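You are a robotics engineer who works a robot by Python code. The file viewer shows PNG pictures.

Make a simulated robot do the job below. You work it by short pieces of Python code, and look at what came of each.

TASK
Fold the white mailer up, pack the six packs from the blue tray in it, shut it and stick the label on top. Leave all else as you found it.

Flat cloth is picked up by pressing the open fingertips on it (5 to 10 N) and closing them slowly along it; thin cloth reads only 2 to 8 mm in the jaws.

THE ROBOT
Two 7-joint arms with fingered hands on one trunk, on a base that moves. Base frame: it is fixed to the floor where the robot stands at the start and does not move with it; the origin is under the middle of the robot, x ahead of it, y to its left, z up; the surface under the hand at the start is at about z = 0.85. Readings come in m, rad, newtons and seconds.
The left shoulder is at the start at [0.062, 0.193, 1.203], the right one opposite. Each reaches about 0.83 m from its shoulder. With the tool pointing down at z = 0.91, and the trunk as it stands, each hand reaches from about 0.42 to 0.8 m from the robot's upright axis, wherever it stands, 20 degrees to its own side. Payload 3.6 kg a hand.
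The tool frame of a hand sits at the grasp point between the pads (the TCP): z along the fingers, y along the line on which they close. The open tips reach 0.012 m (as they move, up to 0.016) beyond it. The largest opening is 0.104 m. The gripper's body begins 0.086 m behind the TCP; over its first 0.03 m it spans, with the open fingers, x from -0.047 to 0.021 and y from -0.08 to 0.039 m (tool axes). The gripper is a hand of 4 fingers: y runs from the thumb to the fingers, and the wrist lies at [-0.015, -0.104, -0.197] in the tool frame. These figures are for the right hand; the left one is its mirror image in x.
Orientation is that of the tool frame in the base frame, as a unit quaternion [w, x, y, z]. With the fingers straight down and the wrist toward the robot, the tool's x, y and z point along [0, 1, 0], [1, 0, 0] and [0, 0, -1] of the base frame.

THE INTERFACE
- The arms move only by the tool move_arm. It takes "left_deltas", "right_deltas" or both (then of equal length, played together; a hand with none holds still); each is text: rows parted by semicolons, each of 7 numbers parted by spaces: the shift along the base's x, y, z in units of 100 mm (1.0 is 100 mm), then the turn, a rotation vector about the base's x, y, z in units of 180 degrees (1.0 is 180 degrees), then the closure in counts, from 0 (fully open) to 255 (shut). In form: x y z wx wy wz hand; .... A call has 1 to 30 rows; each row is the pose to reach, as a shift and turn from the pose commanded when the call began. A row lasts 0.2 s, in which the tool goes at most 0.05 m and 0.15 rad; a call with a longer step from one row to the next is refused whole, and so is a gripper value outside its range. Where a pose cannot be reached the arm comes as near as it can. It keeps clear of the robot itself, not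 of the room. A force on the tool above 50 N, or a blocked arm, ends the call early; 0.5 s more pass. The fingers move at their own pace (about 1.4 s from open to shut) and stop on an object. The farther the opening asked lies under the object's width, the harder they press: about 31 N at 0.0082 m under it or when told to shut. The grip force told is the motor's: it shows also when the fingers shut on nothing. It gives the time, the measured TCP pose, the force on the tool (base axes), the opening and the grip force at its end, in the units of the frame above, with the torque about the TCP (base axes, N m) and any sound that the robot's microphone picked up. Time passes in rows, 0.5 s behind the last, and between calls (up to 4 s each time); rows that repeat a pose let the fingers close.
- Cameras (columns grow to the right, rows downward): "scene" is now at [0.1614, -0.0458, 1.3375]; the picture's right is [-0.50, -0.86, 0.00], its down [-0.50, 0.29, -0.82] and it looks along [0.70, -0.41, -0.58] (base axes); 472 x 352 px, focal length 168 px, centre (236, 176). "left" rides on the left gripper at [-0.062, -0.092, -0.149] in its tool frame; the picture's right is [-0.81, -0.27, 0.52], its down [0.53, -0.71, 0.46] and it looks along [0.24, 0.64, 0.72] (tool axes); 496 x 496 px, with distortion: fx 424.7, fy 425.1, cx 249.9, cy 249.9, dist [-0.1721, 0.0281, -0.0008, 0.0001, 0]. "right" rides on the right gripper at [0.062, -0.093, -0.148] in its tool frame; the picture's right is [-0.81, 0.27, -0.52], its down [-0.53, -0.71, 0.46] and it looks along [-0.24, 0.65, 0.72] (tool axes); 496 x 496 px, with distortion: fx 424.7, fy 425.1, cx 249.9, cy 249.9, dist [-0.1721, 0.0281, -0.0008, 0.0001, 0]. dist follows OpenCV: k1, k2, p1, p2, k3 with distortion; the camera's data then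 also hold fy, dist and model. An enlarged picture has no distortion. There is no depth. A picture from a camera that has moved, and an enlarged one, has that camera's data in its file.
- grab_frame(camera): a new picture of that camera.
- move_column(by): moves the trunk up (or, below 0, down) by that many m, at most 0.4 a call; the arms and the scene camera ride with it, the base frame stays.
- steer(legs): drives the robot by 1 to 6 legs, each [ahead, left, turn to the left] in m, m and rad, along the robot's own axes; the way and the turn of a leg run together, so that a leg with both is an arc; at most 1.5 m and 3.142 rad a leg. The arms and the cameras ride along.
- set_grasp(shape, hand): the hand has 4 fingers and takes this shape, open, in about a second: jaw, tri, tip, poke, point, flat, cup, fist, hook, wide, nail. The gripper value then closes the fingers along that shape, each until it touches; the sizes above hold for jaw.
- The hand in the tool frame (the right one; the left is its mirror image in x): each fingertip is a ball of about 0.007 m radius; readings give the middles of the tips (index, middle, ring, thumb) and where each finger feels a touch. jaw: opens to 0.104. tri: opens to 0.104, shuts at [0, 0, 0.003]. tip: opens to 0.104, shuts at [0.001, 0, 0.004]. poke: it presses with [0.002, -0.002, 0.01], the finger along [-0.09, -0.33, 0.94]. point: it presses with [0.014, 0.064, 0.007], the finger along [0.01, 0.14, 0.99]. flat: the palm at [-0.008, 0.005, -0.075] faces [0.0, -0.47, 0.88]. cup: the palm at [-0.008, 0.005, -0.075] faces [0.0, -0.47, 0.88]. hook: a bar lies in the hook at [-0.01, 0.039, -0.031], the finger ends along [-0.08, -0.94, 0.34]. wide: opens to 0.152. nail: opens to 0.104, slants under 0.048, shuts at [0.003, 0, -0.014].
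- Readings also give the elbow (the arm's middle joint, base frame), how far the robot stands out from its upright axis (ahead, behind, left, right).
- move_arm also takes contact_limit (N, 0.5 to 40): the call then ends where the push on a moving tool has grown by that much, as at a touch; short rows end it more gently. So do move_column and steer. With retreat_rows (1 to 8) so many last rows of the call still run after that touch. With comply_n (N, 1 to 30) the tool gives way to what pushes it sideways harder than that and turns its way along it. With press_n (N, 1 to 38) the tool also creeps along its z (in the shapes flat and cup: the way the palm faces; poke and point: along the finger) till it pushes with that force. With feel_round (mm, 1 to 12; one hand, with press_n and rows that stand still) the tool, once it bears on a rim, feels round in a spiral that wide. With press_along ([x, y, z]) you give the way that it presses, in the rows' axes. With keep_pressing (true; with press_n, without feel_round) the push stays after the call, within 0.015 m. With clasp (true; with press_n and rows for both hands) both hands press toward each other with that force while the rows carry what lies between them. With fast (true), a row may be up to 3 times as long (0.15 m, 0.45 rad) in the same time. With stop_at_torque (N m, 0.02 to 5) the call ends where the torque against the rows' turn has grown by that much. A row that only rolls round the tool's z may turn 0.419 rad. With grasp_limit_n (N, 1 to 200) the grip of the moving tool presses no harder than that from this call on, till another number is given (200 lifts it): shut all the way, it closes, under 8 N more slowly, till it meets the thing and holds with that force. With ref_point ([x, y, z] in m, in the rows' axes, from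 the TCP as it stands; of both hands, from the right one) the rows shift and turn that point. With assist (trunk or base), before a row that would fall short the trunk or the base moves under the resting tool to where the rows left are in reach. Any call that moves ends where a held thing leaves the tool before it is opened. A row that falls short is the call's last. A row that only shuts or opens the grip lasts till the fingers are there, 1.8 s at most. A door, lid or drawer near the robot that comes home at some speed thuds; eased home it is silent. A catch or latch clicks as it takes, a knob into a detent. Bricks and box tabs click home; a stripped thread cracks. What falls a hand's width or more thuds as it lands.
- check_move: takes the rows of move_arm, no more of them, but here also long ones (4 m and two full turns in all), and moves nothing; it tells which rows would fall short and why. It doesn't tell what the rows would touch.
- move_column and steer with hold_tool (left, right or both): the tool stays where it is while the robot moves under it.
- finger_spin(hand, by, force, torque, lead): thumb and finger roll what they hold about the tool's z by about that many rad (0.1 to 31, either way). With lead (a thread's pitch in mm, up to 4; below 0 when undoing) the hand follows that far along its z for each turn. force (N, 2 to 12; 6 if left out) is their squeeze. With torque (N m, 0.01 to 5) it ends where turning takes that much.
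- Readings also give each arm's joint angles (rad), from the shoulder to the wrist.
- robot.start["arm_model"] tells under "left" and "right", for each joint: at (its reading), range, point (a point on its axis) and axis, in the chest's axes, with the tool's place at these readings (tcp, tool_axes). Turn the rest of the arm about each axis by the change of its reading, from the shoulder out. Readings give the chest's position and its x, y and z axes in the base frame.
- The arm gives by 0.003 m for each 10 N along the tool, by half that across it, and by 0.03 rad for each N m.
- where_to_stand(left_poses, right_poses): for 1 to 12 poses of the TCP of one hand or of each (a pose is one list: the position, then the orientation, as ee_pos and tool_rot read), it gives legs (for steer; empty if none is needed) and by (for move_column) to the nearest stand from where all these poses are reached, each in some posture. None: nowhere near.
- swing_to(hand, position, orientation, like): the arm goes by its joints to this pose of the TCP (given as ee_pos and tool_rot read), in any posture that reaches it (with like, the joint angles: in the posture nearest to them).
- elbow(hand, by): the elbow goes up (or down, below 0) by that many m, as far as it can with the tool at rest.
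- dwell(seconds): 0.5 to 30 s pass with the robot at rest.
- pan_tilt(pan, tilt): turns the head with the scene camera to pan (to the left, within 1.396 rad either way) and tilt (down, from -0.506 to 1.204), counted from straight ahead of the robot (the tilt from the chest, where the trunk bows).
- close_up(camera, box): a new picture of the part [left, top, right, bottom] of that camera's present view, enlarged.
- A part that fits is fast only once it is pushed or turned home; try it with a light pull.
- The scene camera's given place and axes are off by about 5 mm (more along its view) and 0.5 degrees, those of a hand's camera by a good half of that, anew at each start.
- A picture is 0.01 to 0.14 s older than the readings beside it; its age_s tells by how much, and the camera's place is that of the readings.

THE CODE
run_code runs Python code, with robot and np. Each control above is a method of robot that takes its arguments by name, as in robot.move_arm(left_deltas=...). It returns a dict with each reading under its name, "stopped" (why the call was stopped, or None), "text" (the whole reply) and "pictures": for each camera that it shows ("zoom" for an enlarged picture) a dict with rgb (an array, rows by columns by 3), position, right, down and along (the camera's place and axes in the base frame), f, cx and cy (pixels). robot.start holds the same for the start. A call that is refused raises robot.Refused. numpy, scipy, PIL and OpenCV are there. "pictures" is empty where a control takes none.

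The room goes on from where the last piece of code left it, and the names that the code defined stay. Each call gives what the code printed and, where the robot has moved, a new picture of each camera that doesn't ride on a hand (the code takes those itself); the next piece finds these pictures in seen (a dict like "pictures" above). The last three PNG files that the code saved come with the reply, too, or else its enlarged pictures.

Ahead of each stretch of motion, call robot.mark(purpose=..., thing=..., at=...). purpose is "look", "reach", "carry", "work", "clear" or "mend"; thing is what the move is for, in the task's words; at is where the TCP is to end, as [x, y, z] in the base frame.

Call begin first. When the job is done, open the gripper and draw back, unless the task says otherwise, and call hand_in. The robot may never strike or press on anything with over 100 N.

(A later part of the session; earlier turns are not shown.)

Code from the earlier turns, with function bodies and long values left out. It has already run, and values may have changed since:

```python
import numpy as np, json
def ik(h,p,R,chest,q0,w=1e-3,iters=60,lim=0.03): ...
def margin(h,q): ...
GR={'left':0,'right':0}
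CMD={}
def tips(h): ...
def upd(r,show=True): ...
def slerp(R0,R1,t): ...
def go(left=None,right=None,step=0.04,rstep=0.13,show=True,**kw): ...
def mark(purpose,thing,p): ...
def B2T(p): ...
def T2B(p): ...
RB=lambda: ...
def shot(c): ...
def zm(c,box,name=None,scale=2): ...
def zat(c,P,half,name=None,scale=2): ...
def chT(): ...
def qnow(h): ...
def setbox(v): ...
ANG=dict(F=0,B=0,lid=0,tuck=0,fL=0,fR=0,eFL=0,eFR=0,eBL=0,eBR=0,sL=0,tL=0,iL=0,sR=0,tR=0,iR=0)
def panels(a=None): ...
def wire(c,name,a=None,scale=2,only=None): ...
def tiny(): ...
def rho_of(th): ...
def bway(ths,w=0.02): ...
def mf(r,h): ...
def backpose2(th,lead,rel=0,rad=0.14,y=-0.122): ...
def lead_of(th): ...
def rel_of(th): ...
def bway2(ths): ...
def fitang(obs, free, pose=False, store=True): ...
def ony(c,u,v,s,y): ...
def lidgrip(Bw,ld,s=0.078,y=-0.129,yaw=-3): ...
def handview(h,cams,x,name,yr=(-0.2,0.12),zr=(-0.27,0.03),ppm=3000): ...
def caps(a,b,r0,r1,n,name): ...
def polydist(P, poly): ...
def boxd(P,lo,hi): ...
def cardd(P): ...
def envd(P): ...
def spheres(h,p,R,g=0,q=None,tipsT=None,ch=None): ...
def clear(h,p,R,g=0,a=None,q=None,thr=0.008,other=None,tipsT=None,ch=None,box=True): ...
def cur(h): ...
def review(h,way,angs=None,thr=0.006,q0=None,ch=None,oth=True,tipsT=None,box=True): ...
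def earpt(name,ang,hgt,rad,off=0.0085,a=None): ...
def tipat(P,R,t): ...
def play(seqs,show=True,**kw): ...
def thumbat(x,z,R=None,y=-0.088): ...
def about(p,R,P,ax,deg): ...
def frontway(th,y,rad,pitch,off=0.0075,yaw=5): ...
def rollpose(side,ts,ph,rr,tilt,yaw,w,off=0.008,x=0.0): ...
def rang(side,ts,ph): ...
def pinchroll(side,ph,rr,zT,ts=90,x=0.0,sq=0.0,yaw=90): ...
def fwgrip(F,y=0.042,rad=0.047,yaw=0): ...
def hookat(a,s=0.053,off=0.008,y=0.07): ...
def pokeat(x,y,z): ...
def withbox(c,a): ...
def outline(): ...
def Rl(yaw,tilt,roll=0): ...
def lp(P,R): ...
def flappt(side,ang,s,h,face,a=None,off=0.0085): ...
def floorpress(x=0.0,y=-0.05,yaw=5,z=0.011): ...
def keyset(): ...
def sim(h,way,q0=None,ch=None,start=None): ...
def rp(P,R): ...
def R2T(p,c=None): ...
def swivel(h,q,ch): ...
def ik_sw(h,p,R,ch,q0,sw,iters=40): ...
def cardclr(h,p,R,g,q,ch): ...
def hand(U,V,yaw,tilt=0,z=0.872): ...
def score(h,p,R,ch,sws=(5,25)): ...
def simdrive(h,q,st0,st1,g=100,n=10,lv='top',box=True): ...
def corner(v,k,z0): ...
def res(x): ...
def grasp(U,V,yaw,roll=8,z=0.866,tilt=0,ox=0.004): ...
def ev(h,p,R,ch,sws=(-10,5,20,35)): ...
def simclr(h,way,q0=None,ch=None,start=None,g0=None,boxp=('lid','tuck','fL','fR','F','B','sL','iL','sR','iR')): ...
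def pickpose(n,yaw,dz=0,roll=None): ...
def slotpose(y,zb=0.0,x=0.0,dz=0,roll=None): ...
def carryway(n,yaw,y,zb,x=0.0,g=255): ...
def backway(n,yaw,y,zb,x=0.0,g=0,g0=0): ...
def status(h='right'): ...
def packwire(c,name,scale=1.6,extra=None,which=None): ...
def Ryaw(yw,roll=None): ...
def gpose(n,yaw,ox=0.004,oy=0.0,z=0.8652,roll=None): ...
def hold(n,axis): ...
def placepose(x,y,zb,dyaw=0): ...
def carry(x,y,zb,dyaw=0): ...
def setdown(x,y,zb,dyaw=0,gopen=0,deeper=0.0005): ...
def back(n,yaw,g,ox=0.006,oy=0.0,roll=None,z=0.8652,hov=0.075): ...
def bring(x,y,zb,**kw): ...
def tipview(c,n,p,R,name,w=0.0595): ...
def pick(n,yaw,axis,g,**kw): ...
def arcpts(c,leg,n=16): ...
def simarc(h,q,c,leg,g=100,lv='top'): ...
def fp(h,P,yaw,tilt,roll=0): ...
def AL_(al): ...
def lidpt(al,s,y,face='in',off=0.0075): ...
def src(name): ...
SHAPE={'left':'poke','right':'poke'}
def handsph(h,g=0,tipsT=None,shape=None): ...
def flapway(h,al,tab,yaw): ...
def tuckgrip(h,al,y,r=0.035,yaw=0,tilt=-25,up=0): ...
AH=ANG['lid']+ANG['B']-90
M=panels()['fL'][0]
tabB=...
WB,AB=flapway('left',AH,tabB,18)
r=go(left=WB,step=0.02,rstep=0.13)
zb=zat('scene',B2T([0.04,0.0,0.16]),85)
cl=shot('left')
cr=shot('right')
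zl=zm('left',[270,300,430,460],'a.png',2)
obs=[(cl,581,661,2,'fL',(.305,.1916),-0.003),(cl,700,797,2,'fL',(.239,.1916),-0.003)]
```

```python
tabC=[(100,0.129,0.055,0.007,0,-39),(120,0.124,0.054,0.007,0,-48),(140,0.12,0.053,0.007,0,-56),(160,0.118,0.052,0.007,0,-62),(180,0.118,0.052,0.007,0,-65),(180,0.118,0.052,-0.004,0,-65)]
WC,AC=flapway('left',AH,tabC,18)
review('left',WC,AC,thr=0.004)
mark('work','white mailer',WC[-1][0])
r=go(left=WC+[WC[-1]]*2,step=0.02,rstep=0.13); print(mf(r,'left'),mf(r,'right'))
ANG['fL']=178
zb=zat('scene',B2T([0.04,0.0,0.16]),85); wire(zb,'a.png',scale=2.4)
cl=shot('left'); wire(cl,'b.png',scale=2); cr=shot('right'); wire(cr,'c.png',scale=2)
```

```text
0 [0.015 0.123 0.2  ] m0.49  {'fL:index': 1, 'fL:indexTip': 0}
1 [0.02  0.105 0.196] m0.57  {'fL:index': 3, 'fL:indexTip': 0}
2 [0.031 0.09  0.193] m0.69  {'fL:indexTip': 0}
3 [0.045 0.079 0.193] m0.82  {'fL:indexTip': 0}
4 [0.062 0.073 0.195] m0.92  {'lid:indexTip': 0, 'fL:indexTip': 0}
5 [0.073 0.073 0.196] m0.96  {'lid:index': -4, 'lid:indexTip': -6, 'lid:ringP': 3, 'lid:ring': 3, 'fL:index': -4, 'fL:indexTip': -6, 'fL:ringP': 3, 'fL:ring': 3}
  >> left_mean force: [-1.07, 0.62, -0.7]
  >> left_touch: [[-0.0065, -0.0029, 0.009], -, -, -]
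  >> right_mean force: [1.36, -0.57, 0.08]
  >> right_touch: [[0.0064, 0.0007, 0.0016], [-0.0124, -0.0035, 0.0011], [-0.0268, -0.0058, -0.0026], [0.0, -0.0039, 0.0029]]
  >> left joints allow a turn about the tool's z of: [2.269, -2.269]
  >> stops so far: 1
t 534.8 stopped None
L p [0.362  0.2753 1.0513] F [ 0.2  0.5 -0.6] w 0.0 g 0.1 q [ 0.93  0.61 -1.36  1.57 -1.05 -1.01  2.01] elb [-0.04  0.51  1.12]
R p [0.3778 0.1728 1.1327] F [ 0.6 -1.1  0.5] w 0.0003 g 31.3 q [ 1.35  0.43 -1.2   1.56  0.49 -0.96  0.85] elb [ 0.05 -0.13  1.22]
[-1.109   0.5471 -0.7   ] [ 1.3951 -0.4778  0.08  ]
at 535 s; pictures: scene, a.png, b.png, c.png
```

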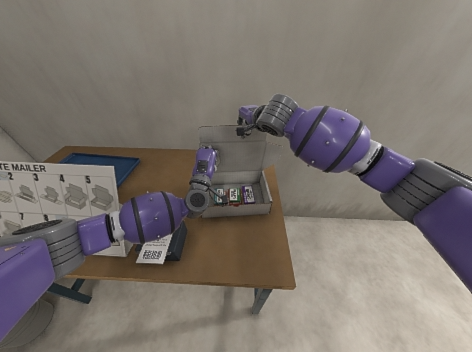

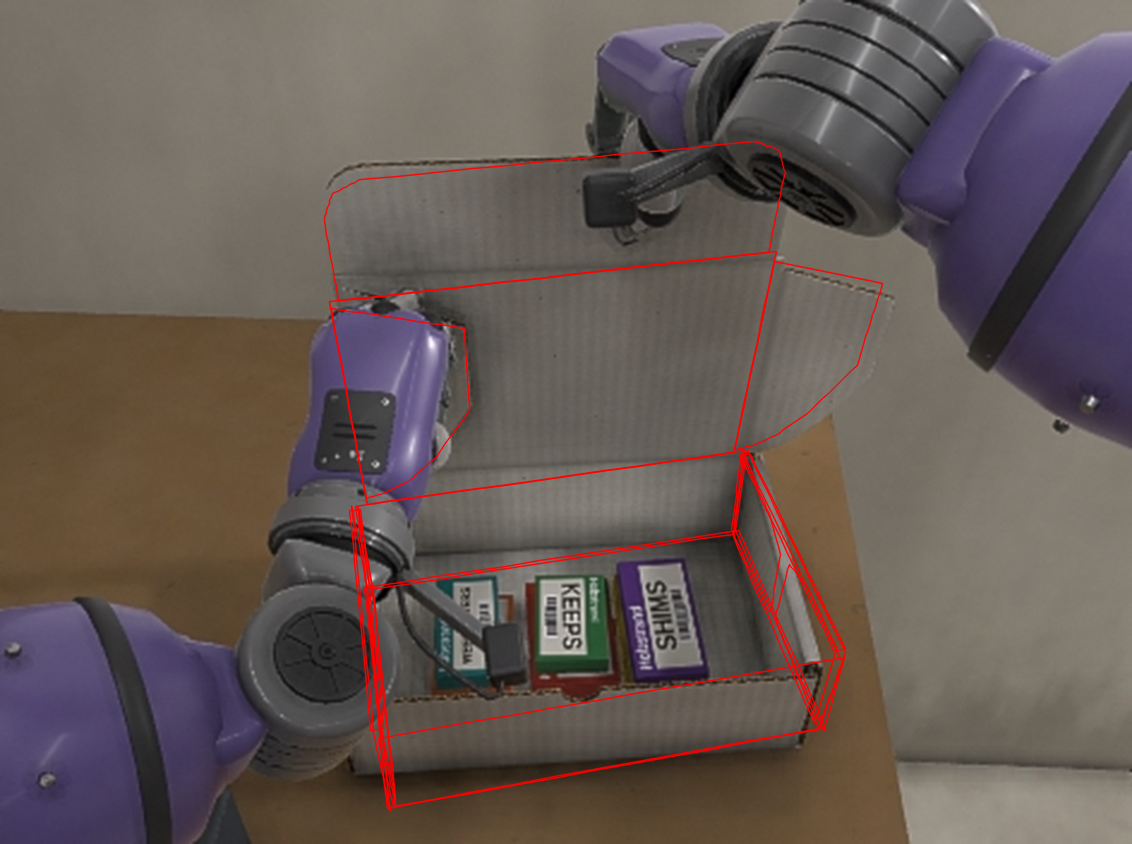

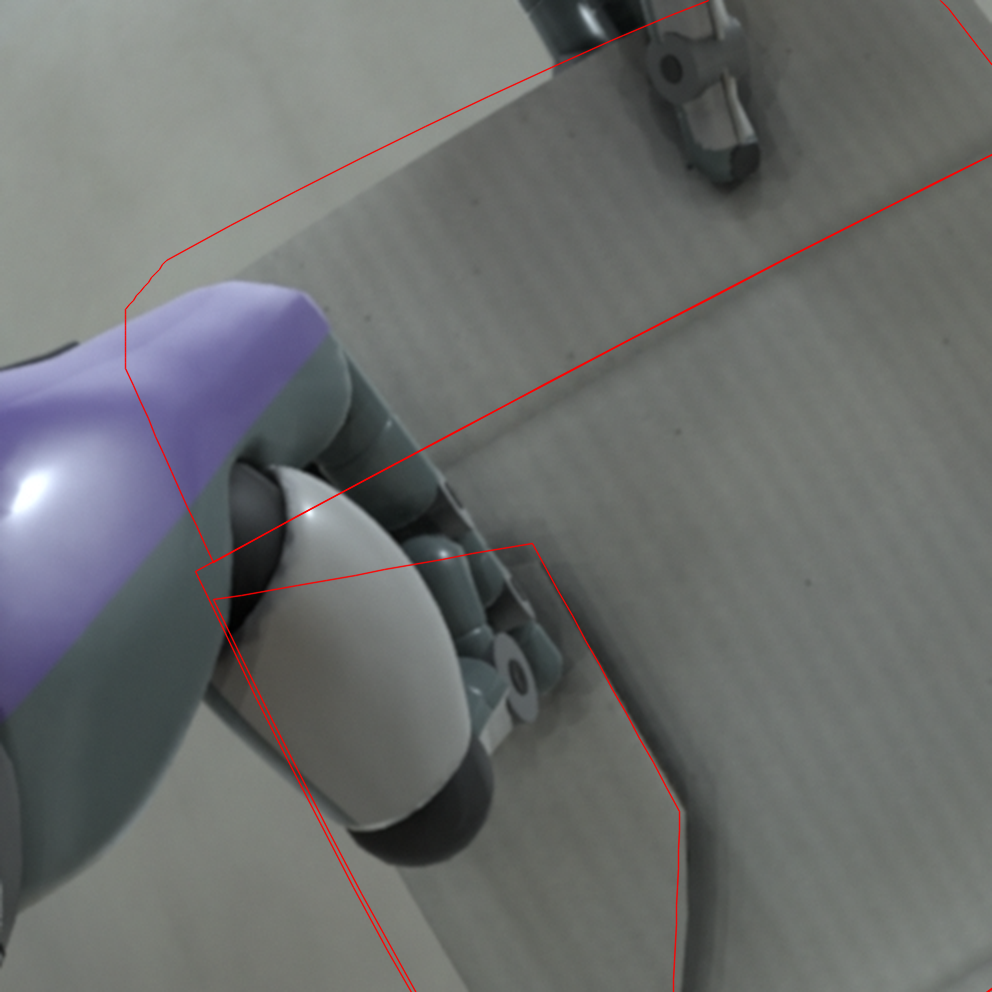

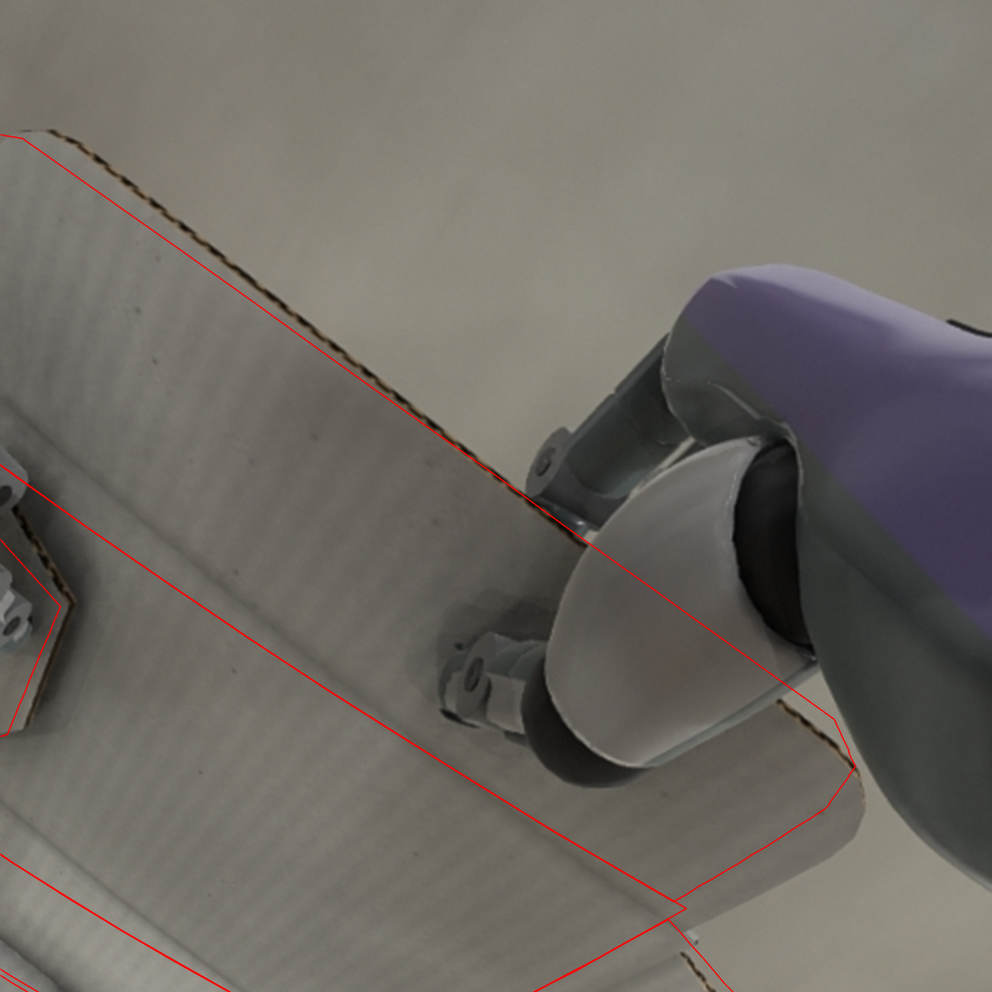

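```python
obs=[(zb,353,773,2.4,'sL',(-.088,.1336),-0.003),(zb,802,747,2.4,'sR',(-.088,-.1336),-0.003),(zb,334,275,2.4,'lid',(.338,.1254),0),(zb,894,298,2.4,'fR',(.305,-.1916),0),(zb,783,260,2.4,'lid',(.338,-.1254),0),
(cl,532,560,2,'fL',(.305,.1916),-0.003),(cl,685,813,2,'fL',(.239,.1916),-0.003),(cr,693,938,2,'lid',(.338,-.1254),0),(cr,68,600,2,'fL',(.305,.1916),-0.003),(cr,22,728,2,'fL',(.239,.1916),-0.003)]
ANG['fL']=172; withbox((0.315,0.2),7); fitang(obs,['lid','fR','fL'],pose=True)
AH=ANG['lid']+ANG['B']-90; print(AH,T2B(tips('left')[0]),T2B(tips('right')[3]))
M=panels()['fL'][0]; print('tip in flap frame',(T2B(tips('left')[0])-M[:3,3])@M[:3,:3]-[.1652,.1224,0])
zr=zm('right',[0,220,170,390],None,2); wire(zr,'c.png',scale=2)
wire(zb,'a.png',scale=2.4); wire(cl,'b.png',scale=2)
```

```text
{'lid': 10.1, 'fR': 1.2, 'fL': 172.7} [319.4 197.9   7.4] res px [ 2.7  3.  10.4  2.1  4.   3.7  1.4  9.   0.3  2.5]
9.072361109153633 [0.0507 0.0691 0.1939] [ 0.0477 -0.0323  0.2741]
tip in flap frame [ 0.1214  0.0553 -0.0131]
at 535 s; pictures: c.png, a.png, b.png
```

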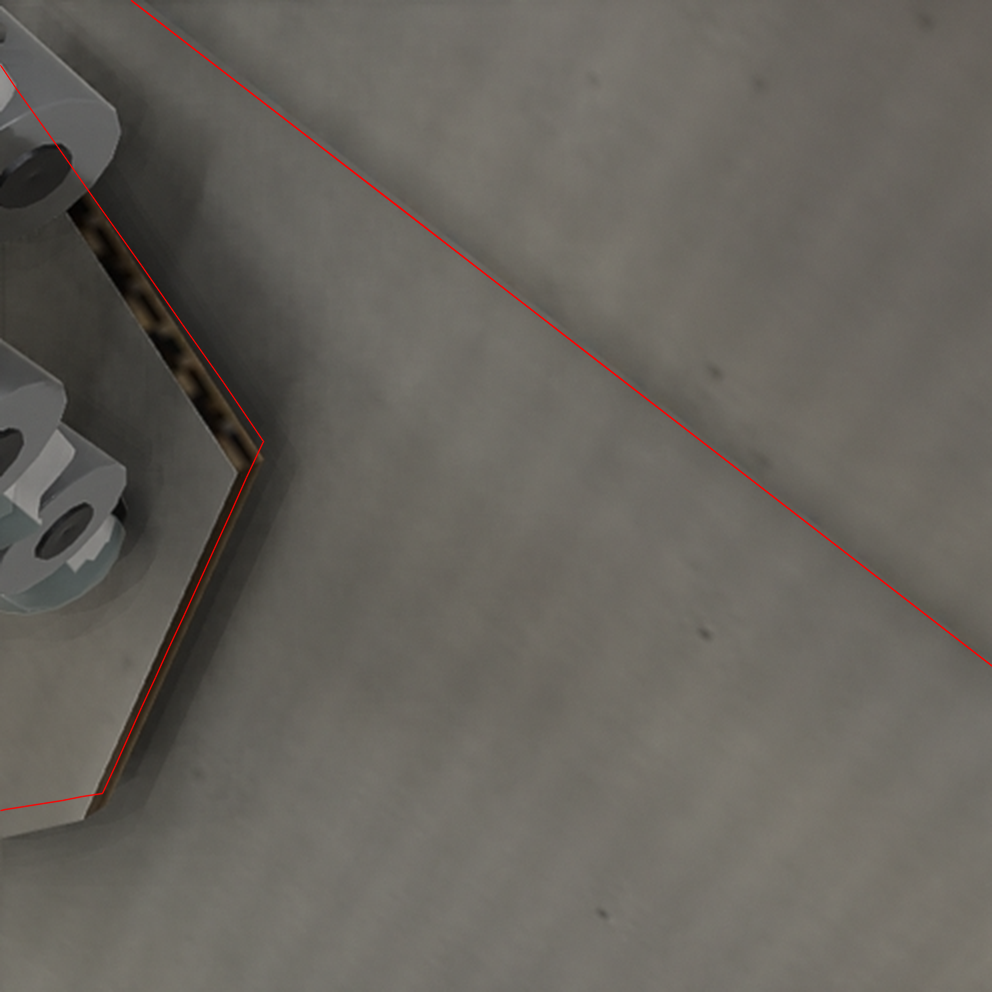

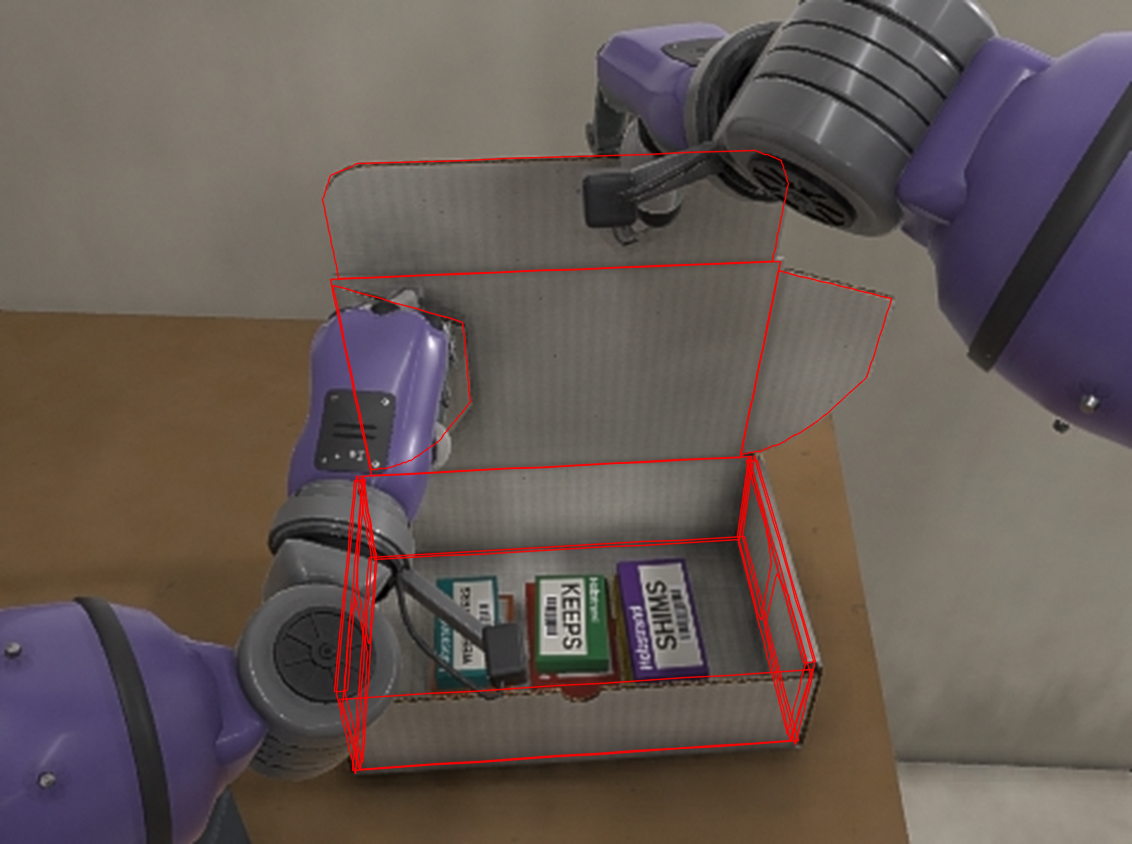

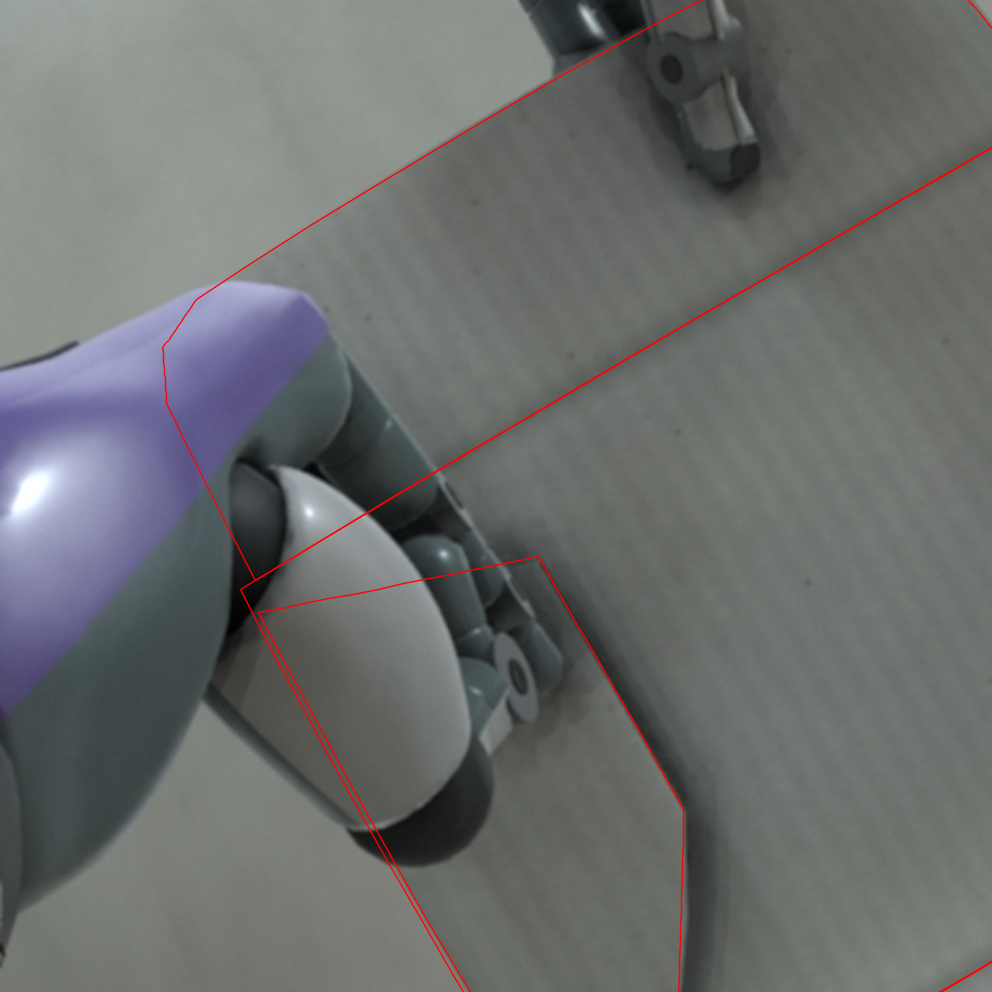

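```python
p,R=CMD['left']; w1=(p+RB()@np.array([0.012,0.001,0.002]),R,0)
mark('work','white mailer',w1[0])
r=go(left=[w1,w1,w1],step=0.02,show=False); print(r['stopped'],mf(r,'left'),mf(r,'right'))
cr=shot('right'); zb=zat('scene',B2T([0.04,0.0,0.16]),85); cl=shot('left')
zr=zm('right',[0,220,170,390],None,2); wire(zr,'c.png',scale=2)
wire(zb,'a.png',scale=2.4); wire(cl,'b.png',scale=2)
```

```text
None [-1.8846 -0.1129 -0.69  ] [ 2.0007 -0.5675 -0.02  ]
at 536 s; pictures: scene, c.png, a.png, b.png
```

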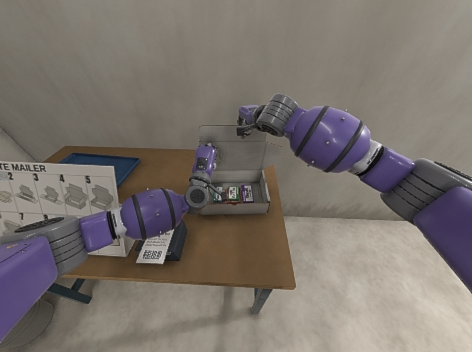

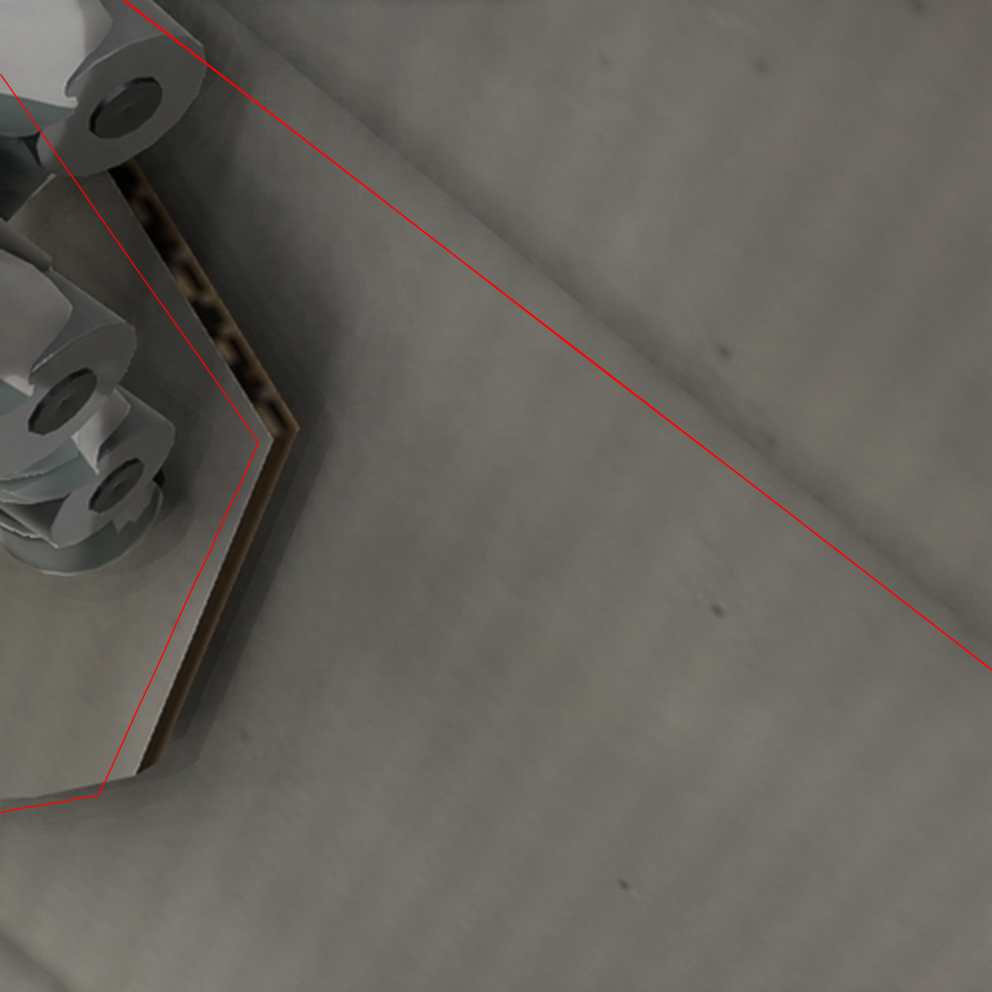

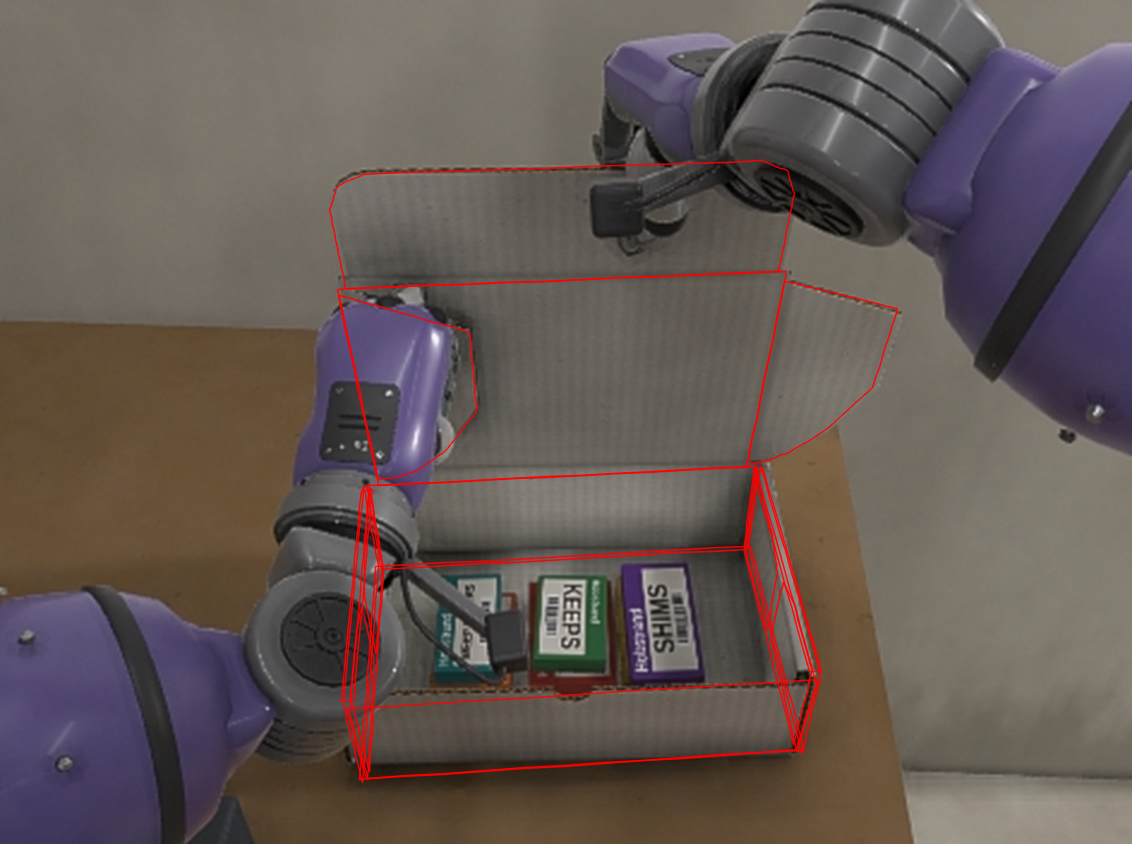

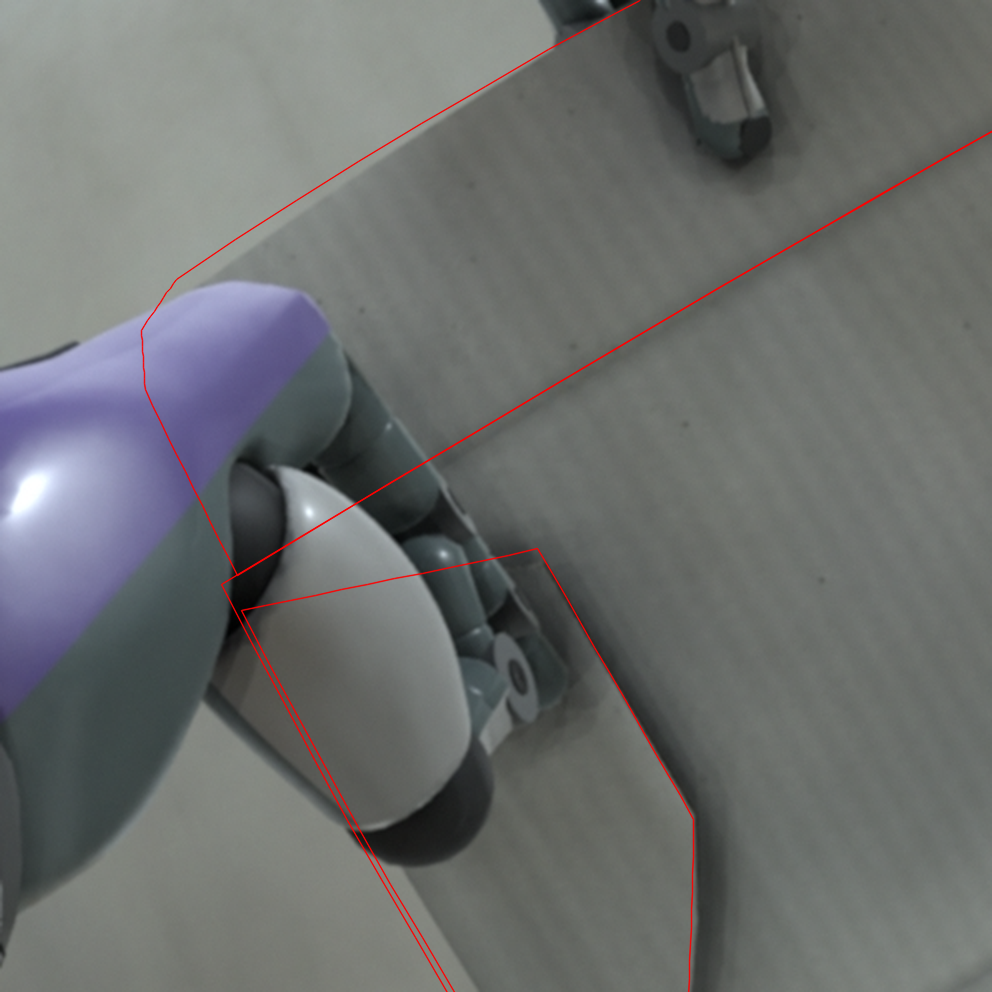

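```python
obs=[(zb,347,762,2.4,'sL',(-.088,.1336),-0.003),(zb,796,757,2.4,'sR',(-.088,-.1336),-0.003),(zb,342,275,2.4,'lid',(.338,.1254),0),(zb,900,313,2.4,'fR',(.305,-.1916),0),(zb,790,272,2.4,'lid',(.338,-.1254),0),
(cl,541,556,2,'fL',(.305,.1916),-0.003),(cl,696,820,2,'fL',(.239,.1916),-0.003),(zr,273,440,2,'fL',(.305,.1916),-0.003),(zr,137,773,2,'fL',(.239,.1916),-0.003)]
withbox((0.325,0.2),4.5); fitang(obs,['lid','fR','fL'],pose=True)
AH=ANG['lid']+ANG['B']-90
tabB=[(158,0.12,0.054,0.007,0,-62),(138,0.123,0.055,0.007,0,-55),(118,0.127,0.055,0.007,0,-47),(100,0.132,0.055,0.008,0,-40),(84,0.137,0.055,0.009,0,-35)]
WB,AB=flapway('left',AH,tabB,10)
review('left',WB,AB,thr=0.003)
mark('clear','white mailer',WB[-1][0])
r=go(left=WB,step=0.024,rstep=0.14); print(mf(r,'left'),mf(r,'right'))
ANG['fL']=90
zb=zat('scene',B2T([0.04,0.0,0.16]),85); wire(zb,'a.png',scale=2.4)
cl=shot('left'); wire(cl,'b.png',scale=2); z2=zat('scene',B2T([0.04,0.125,0.14]),36,'c.png',2.4)
```

```text
{'lid': 12.2, 'fR': -1.7, 'fL': 173.0} [327.  201.7   4.3] res px [0.2 4.2 9.3 0.1 4.6 2.5 1.9 2.6 1.9]
0 [0.036 0.078 0.192] m0.91  {'fL:indexTip': 0}
1 [0.021 0.09  0.192] m0.77  {'fL:indexTip': 0}
2 [0.011 0.106 0.194] m0.67  {'fL:index': 2, 'fL:indexTip': 0}
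3 [0.007 0.124 0.199] m0.62  {'fL:index': 2, 'fL:indexTip': 1}
4 [0.008 0.141 0.204] m0.61  {'fL:indexTip': 2}
  >> right_touch: [[0.0067, 0.0011, 0.003], [-0.0077, -0.0031, 0.0017], [-0.0261, -0.0071, -0.0027], [0.0017, -0.0025, 0.0035]]
  >> left joints allow a turn about the tool's z of: [5.585, -2.269]
  >> stops so far: 1
t 537.5 stopped None
L p [0.3235 0.3401 1.0584] F [-0.4  0.4 -0.5] w 0.0 g 0.2 q [ 1.17  0.94 -1.39  1.92 -0.08 -0.86  1.48] elb [-0.06  0.59  1.21]
R p [0.3778 0.1731 1.1325] F [-0.2  1.  -1.1] w 0.0 g 31.9 q [ 1.36  0.43 -1.2   1.56  0.49 -0.96  0.86] elb [ 0.05 -0.13  1.22]
[-0.4149  0.4097 -0.5   ] [-0.1518  0.9935 -1.1   ]
at 537 s; pictures: scene, a.png, b.png, c.png
```

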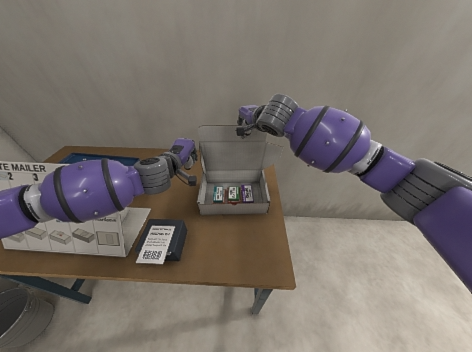

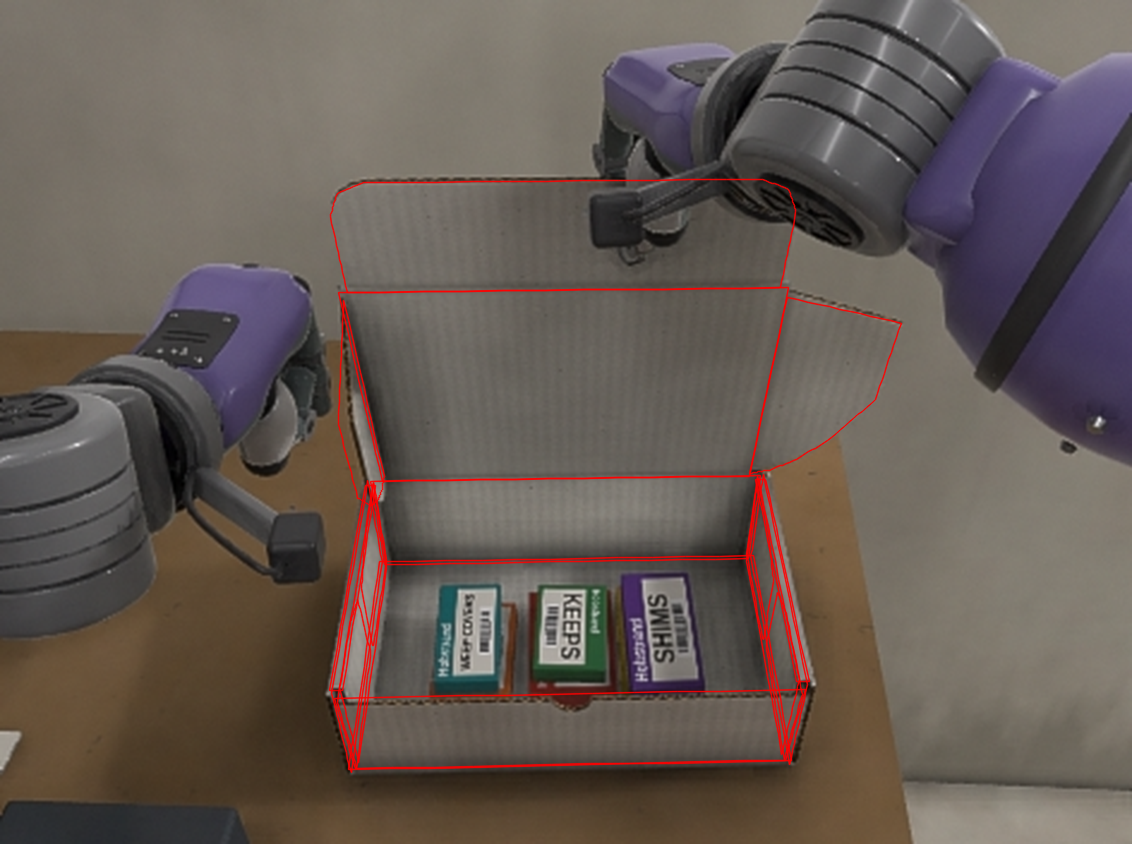

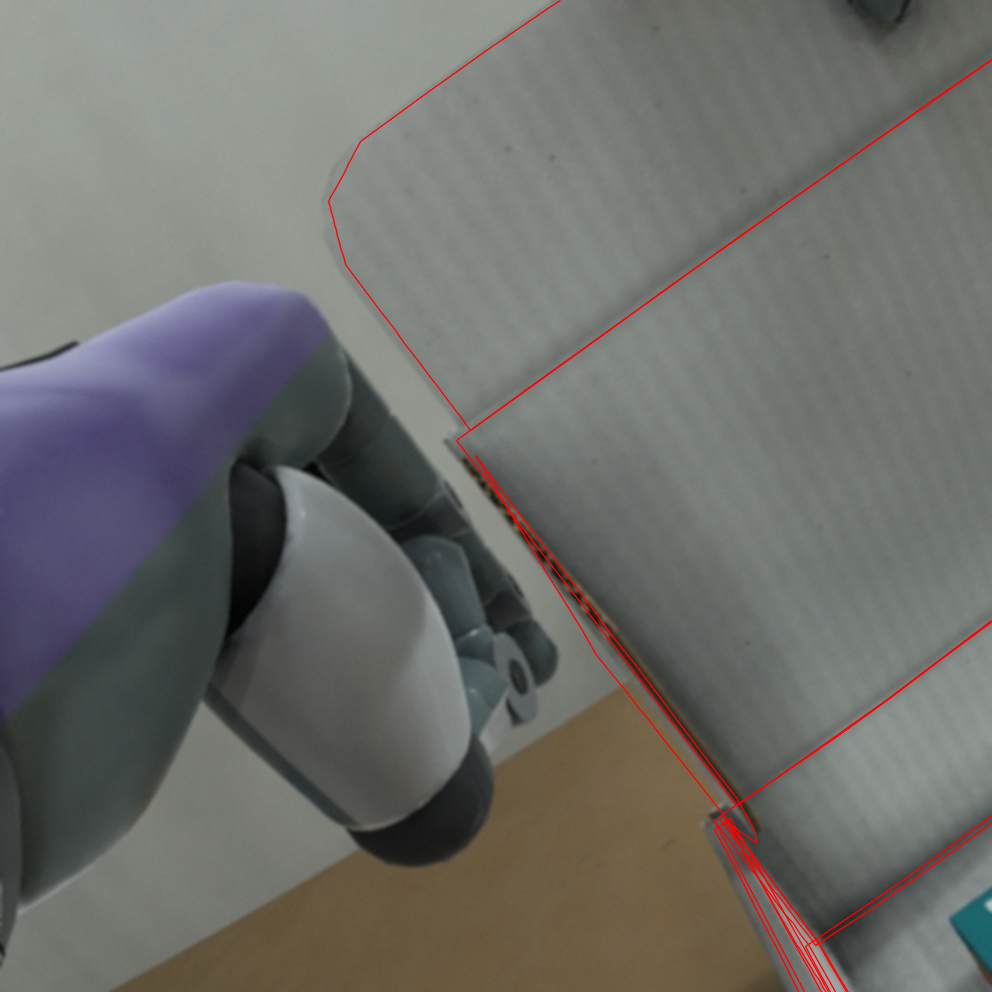

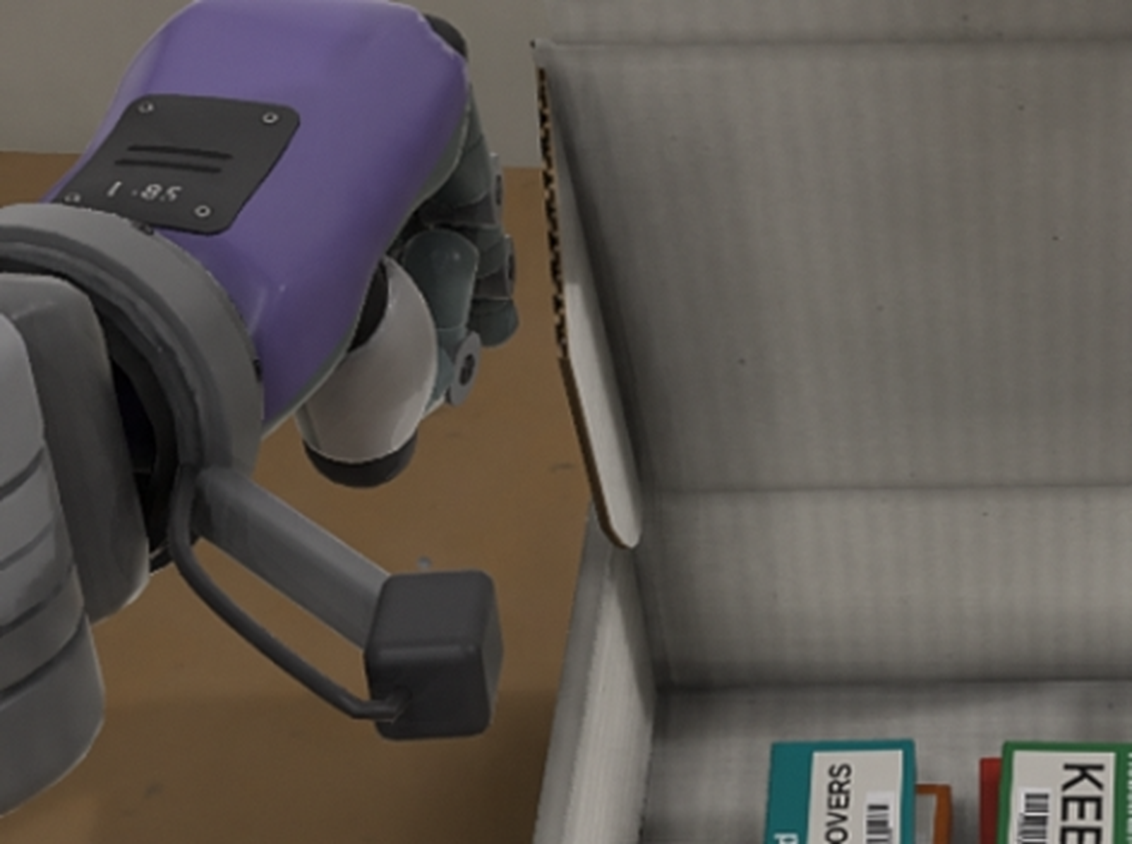

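```python
ANG['fL']=96; ANG['fR']=1; AH=ANG['lid']+ANG['B']-90
def both(LW,RW,angs=None,thr=0.006,qL=None,qR=None,shp=None,sub=3,start=None,quiet=False):
    ch=chT(); qL=qnow('left') if qL is None else qL; qR=qnow('right') if qR is None else qR
    pl=(CMD['left'][0],CMD['left'][1],GR['left']) if start is None else start[0]; pr=(CMD['right'][0],CMD['right'][1],GR['right']) if start is None else start[1]
    for i,(l,r_) in enumerate(zip(LW,RW)):
        oL={};oR={};m=[9,9];E=0
        for t in np.arange(1,sub+1)/sub:
            a=(pl[0]*(1-t)+l[0]*t,slerp(pl[1],l[1],t),pl[2]*(1-t)+l[2]*t); b=(pr[0]*(1-t)+r_[0]*t,slerp(pr[1],r_[1],t),pr[2]*(1-t)+r_[2]*t)
            qL,e1=ik('left',*a[:2],ch,qL); qR,e2=ik('right',*b[:2],ch,qR); E=max(E,e1,e2); m=[min(m[0],margin('left',qL).min()),min(m[1],margin('right',qR).min())]
            an=None
            if angs:
                a0={**ANG,**(angs[i-1] if i else angs[0])}; a1={**ANG,**angs[i]}; an={k:a0[k]*(1-t)+a1[k]*t for k in a1}
            for o,d in((oL,clear('left',*a,an,qL,thr,spheres('right',*b,qR))),(oR,clear('right',*b,an,qR,thr,None))):
                for k,v in d.items(): o[k]=min(o.get(k,999),v)
        pl,pr=l,r_
        if not quiet: print(i,'L',T2B(l[0]).round(3),'m%.2f'%m[0],oL,'| R',T2B(r_[0]).round(3),'m%.2f'%m[1],oR,'' if E<1e-3 else 'IKERR %.3f'%E)
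    return qL,qR
tabR=[(1,0.178,0.056,0.012,0,-14),(1,0.134,0.056,0.0125,0,-12),(3,0.134,0.056,0.007,0,-12),(17,0.134,0.056,0.007,0,-14),(31,0.134,0.056,0.007,0,-16),(45,0.133,0.056,0.007,0,-19),(60,0.133,0.056,0.007,0,-22),(75,0.132,0.056,0.007,0,-26),(90,0.131,0.056,0.007,0,-31),(105,0.128,0.055,0.007,0,-37),(120,0.124,0.054,0.007,0,-45),(135,0.12,0.053,0.007,0,-53),(150,0.118,0.052,0.007,0,-59),(165,0.118,0.052,0.007,0,-63),(180,0.118,0.052,0.007,0,-65)]
WR,AR=flapway('right',AH,tabR,22)
p0,R0=CMD['right']; e=RB()@panels()['lid'][0][:3,0]
RW=[(p0,R0,130),(p0+e*0.056,R0,100),(B2T([0.05,-0.13,0.33]),slerp(R0,WR[0][1],0.5),100),(WR[0][0],WR[0][1],100)]
l0,lR=CMD['left']; pgL,RgL=tuckgrip('left',AH,-0.015,yaw=0)
LW=[(l0+[0,0.004,0.02],lR,0),(B2T([-0.005,0.15,0.27]),slerp(lR,RgL,0.4),0),(B2T([0.0,0.10,0.335]),slerp(lR,RgL,0.8),0),(B2T([0.02,0.01,0.35]),RgL,0)]
qL,qR=both(LW,RW)
SHAPE.update(left='jaw',right='poke')
L2=[(tuckgrip('left',AH,-0.015,up=0.05)[0],RgL,90),(pgL,RgL,170)]+[(pgL,RgL,250)]*(len(WR)-1)
both(L2,[WR[0],WR[0]]+WR[1:],[AR[0]]*2+AR[1:],qL=qL,qR=qR,start=(LW[-1],RW[-1]),thr=0.002,sub=1)
SHAPE.update(left='poke',right='jaw'); tiny()
```

```text
0 L [0.009 0.145 0.224] m0.58 {} | R [ 0.047 -0.033  0.282] m0.83 {'tuck:indexTip': 5} 
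1 L [-0.005  0.15   0.27 ] m0.47 {} | R [ 0.037 -0.033  0.337] m0.84 {} 
2 L [-0.     0.1    0.335] m0.48 {} | R [ 0.05 -0.13  0.33] m0.91 {} 
3 L [0.02 0.01 0.35] m0.55 {} | R [ 0.067 -0.18   0.257] m1.02 {} 
0 L [ 0.038 -0.015  0.33 ] m0.60 {} | R [ 0.067 -0.18   0.257] m1.02 {} 
1 L [ 0.047 -0.015  0.281] m0.68 {} | R [ 0.067 -0.18   0.257] m1.02 {} 
2 L [ 0.047 -0.015  0.281] m0.68 {'tuck:index': 1, 'tuck:indexTip': 0, 'tuck:middleTip': 0, 'tuck:ringTip': 0, 'tuck:thumbTip': 0} | R [ 0.076 -0.18   0.214] m0.96 {} 
3 L [ 0.047 -0.015  0.281] m0.68 {'tuck:index': 1, 'tuck:indexTip': 0, 'tuck:middleTip': 0, 'tuck:ringTip': 0, 'tuck:thumbTip': 0} | R [ 0.069 -0.18   0.213] m0.99 {'fR:indexTip': 0} 
4 L [ 0.047 -0.015  0.281] m0.68 {'tuck:index': 1, 'tuck:indexTip': 0, 'tuck:middleTip': 0, 'tuck:ringTip': 0, 'tuck:thumbTip': 0} | R [ 0.055 -0.18   0.21 ] m1.05 {'fR:indexTip': 0} 
5 L [ 0.047 -0.015  0.281] m0.68 {'tuck:index': 1, 'tuck:indexTip': 0, 'tuck:middleTip': 0, 'tuck:ringTip': 0, 'tuck:thumbTip': 0} | R [ 0.042 -0.177  0.207] m1.09 {'fR:indexTip': 0} 
6 L [ 0.047 -0.015  0.281] m0.68 {'tuck:index': 1, 'tuck:indexTip': 0, 'tuck:middleTip': 0, 'tuck:ringTip': 0, 'tuck:thumbTip': 0} | R [ 0.03  -0.17   0.204] m1.01 {'fR:index': 2, 'fR:indexTip': 0} 
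7 L [ 0.047 -0.015  0.281] m0.68 {'tuck:index': 1, 'tuck:indexTip': 0, 'tuck:middleTip': 0, 'tuck:ringTip': 0, 'tuck:thumbTip': 0} | R [ 0.02  -0.16   0.202] m0.92 {'fR:index': 1, 'fR:indexTip': 0} 
8 L [ 0.047 -0.015  0.281] m0.68 {'tuck:index': 1, 'tuck:indexTip': 0, 'tuck:middleTip': 0, 'tuck:ringTip': 0, 'tuck:thumbTip': 0} | R [ 0.012 -0.147  0.2  ] m0.86 {'fR:index': 0, 'fR:indexTip': 0} 
9 L [ 0.047 -0.015  0.281] m0.68 {'tuck:index': 1, 'tuck:indexTip': 0, 'tuck:middleTip': 0, 'tuck:ringTip': 0, 'tuck:thumbTip': 0} | R [ 0.008 -0.133  0.198] m0.81 {'fR:index': 0, 'fR:indexTip': 0} 
10 L [ 0.047 -0.015  0.281] m0.68 {'tuck:index': 1, 'tuck:indexTip': 0, 'tuck:middleTip': 0, 'tuck:ringTip': 0, 'tuck:thumbTip': 0} | R [ 0.009 -0.119  0.195] m0.81 {'fR:index': 1, 'fR:indexTip': 0} 
11 L [ 0.047 -0.015  0.281] m0.68 {'tuck:index': 1, 'tuck:indexTip': 0, 'tuck:middleTip': 0, 'tuck:ringTip': 0, 'tuck:thumbTip': 0} | R [ 0.014 -0.105  0.192] m0.85 {'fR:indexTip': 0} 
12 L [ 0.047 -0.015  0.281] m0.68 {'tuck:index': 1, 'tuck:indexTip': 0, 'tuck:middleTip': 0, 'tuck:ringTip': 0, 'tuck:thumbTip': 0} | R [ 0.021 -0.093  0.189] m0.86 {'fR:indexTip': 0} 
13 L [ 0.047 -0.015  0.281] m0.68 {'tuck:index': 1, 'tuck:indexTip': 0, 'tuck:middleTip': 0, 'tuck:ringTip': 0, 'tuck:thumbTip': 0} | R [ 0.031 -0.084  0.189] m0.72 {'fR:indexTip': 0} 
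14 L [ 0.047 -0.015  0.281] m0.68 {'tuck:index': 1, 'tuck:indexTip': 0, 'tuck:middleTip': 0, 'tuck:ringTip': 0, 'tuck:thumbTip': 0} | R [ 0.043 -0.077  0.191] m0.62 {'fR:indexTip': 0} 
15 L [ 0.047 -0.015  0.281] m0.68 {'tuck:index': 1, 'tuck:indexTip': 0, 'tuck:middleTip': 0, 'tuck:ringTip': 0, 'tuck:thumbTip': 0} | R [ 0.056 -0.073  0.193] m0.57 {'lid:indexTip': 0, 'fR:indexTip': 0}
at 537 s; pictures: none.png
```

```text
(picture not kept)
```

```python
mark('clear','white mailer',RW[1][0])
r=go(right=[(p0,R0,100)],show=False); print(r['right_width'])
mark('reach','white mailer',WR[0][0])
r=go(left=LW[1:],right=RW[1:],step=0.04,show=False)
if not r.get('bad'):
    r=upd(robot.set_grasp(shape='jaw',hand='left'),False); GR['left']=0; SHAPE['left']='jaw'
    r=upd(robot.set_grasp(shape='poke',hand='right'),True); GR['right']=0; SHAPE['right']='poke'
zb=zat('scene',B2T([0.04,0.0,0.16]),85); wire(zb,'a.png',scale=2.4)
cl=shot('left'); wire(cl,'b.png',scale=2); cr=shot('right'); wire(cr,'c.png',scale=2)
```

```text
0.0615
  >> stops so far: 1
t 544.9 stopped None
L p [0.3462 0.2112 1.2041] F [-1.2  0.   0.1] w 0.0973 g 0.0 q [ 1.59  0.47 -1.34  1.75  0.46 -1.46  1.28] elb [0.06 0.47 1.28]
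R p [0.4077 0.0242 1.11  ] F [-0.1  0.3  0.2] w 0.0001 g 0.0 q [ 1.41  0.62 -1.16  1.26  1.15 -0.83  0.15] elb [ 0.03 -0.19  1.24]
at 549 s; pictures: scene, a.png, b.png, c.png
```

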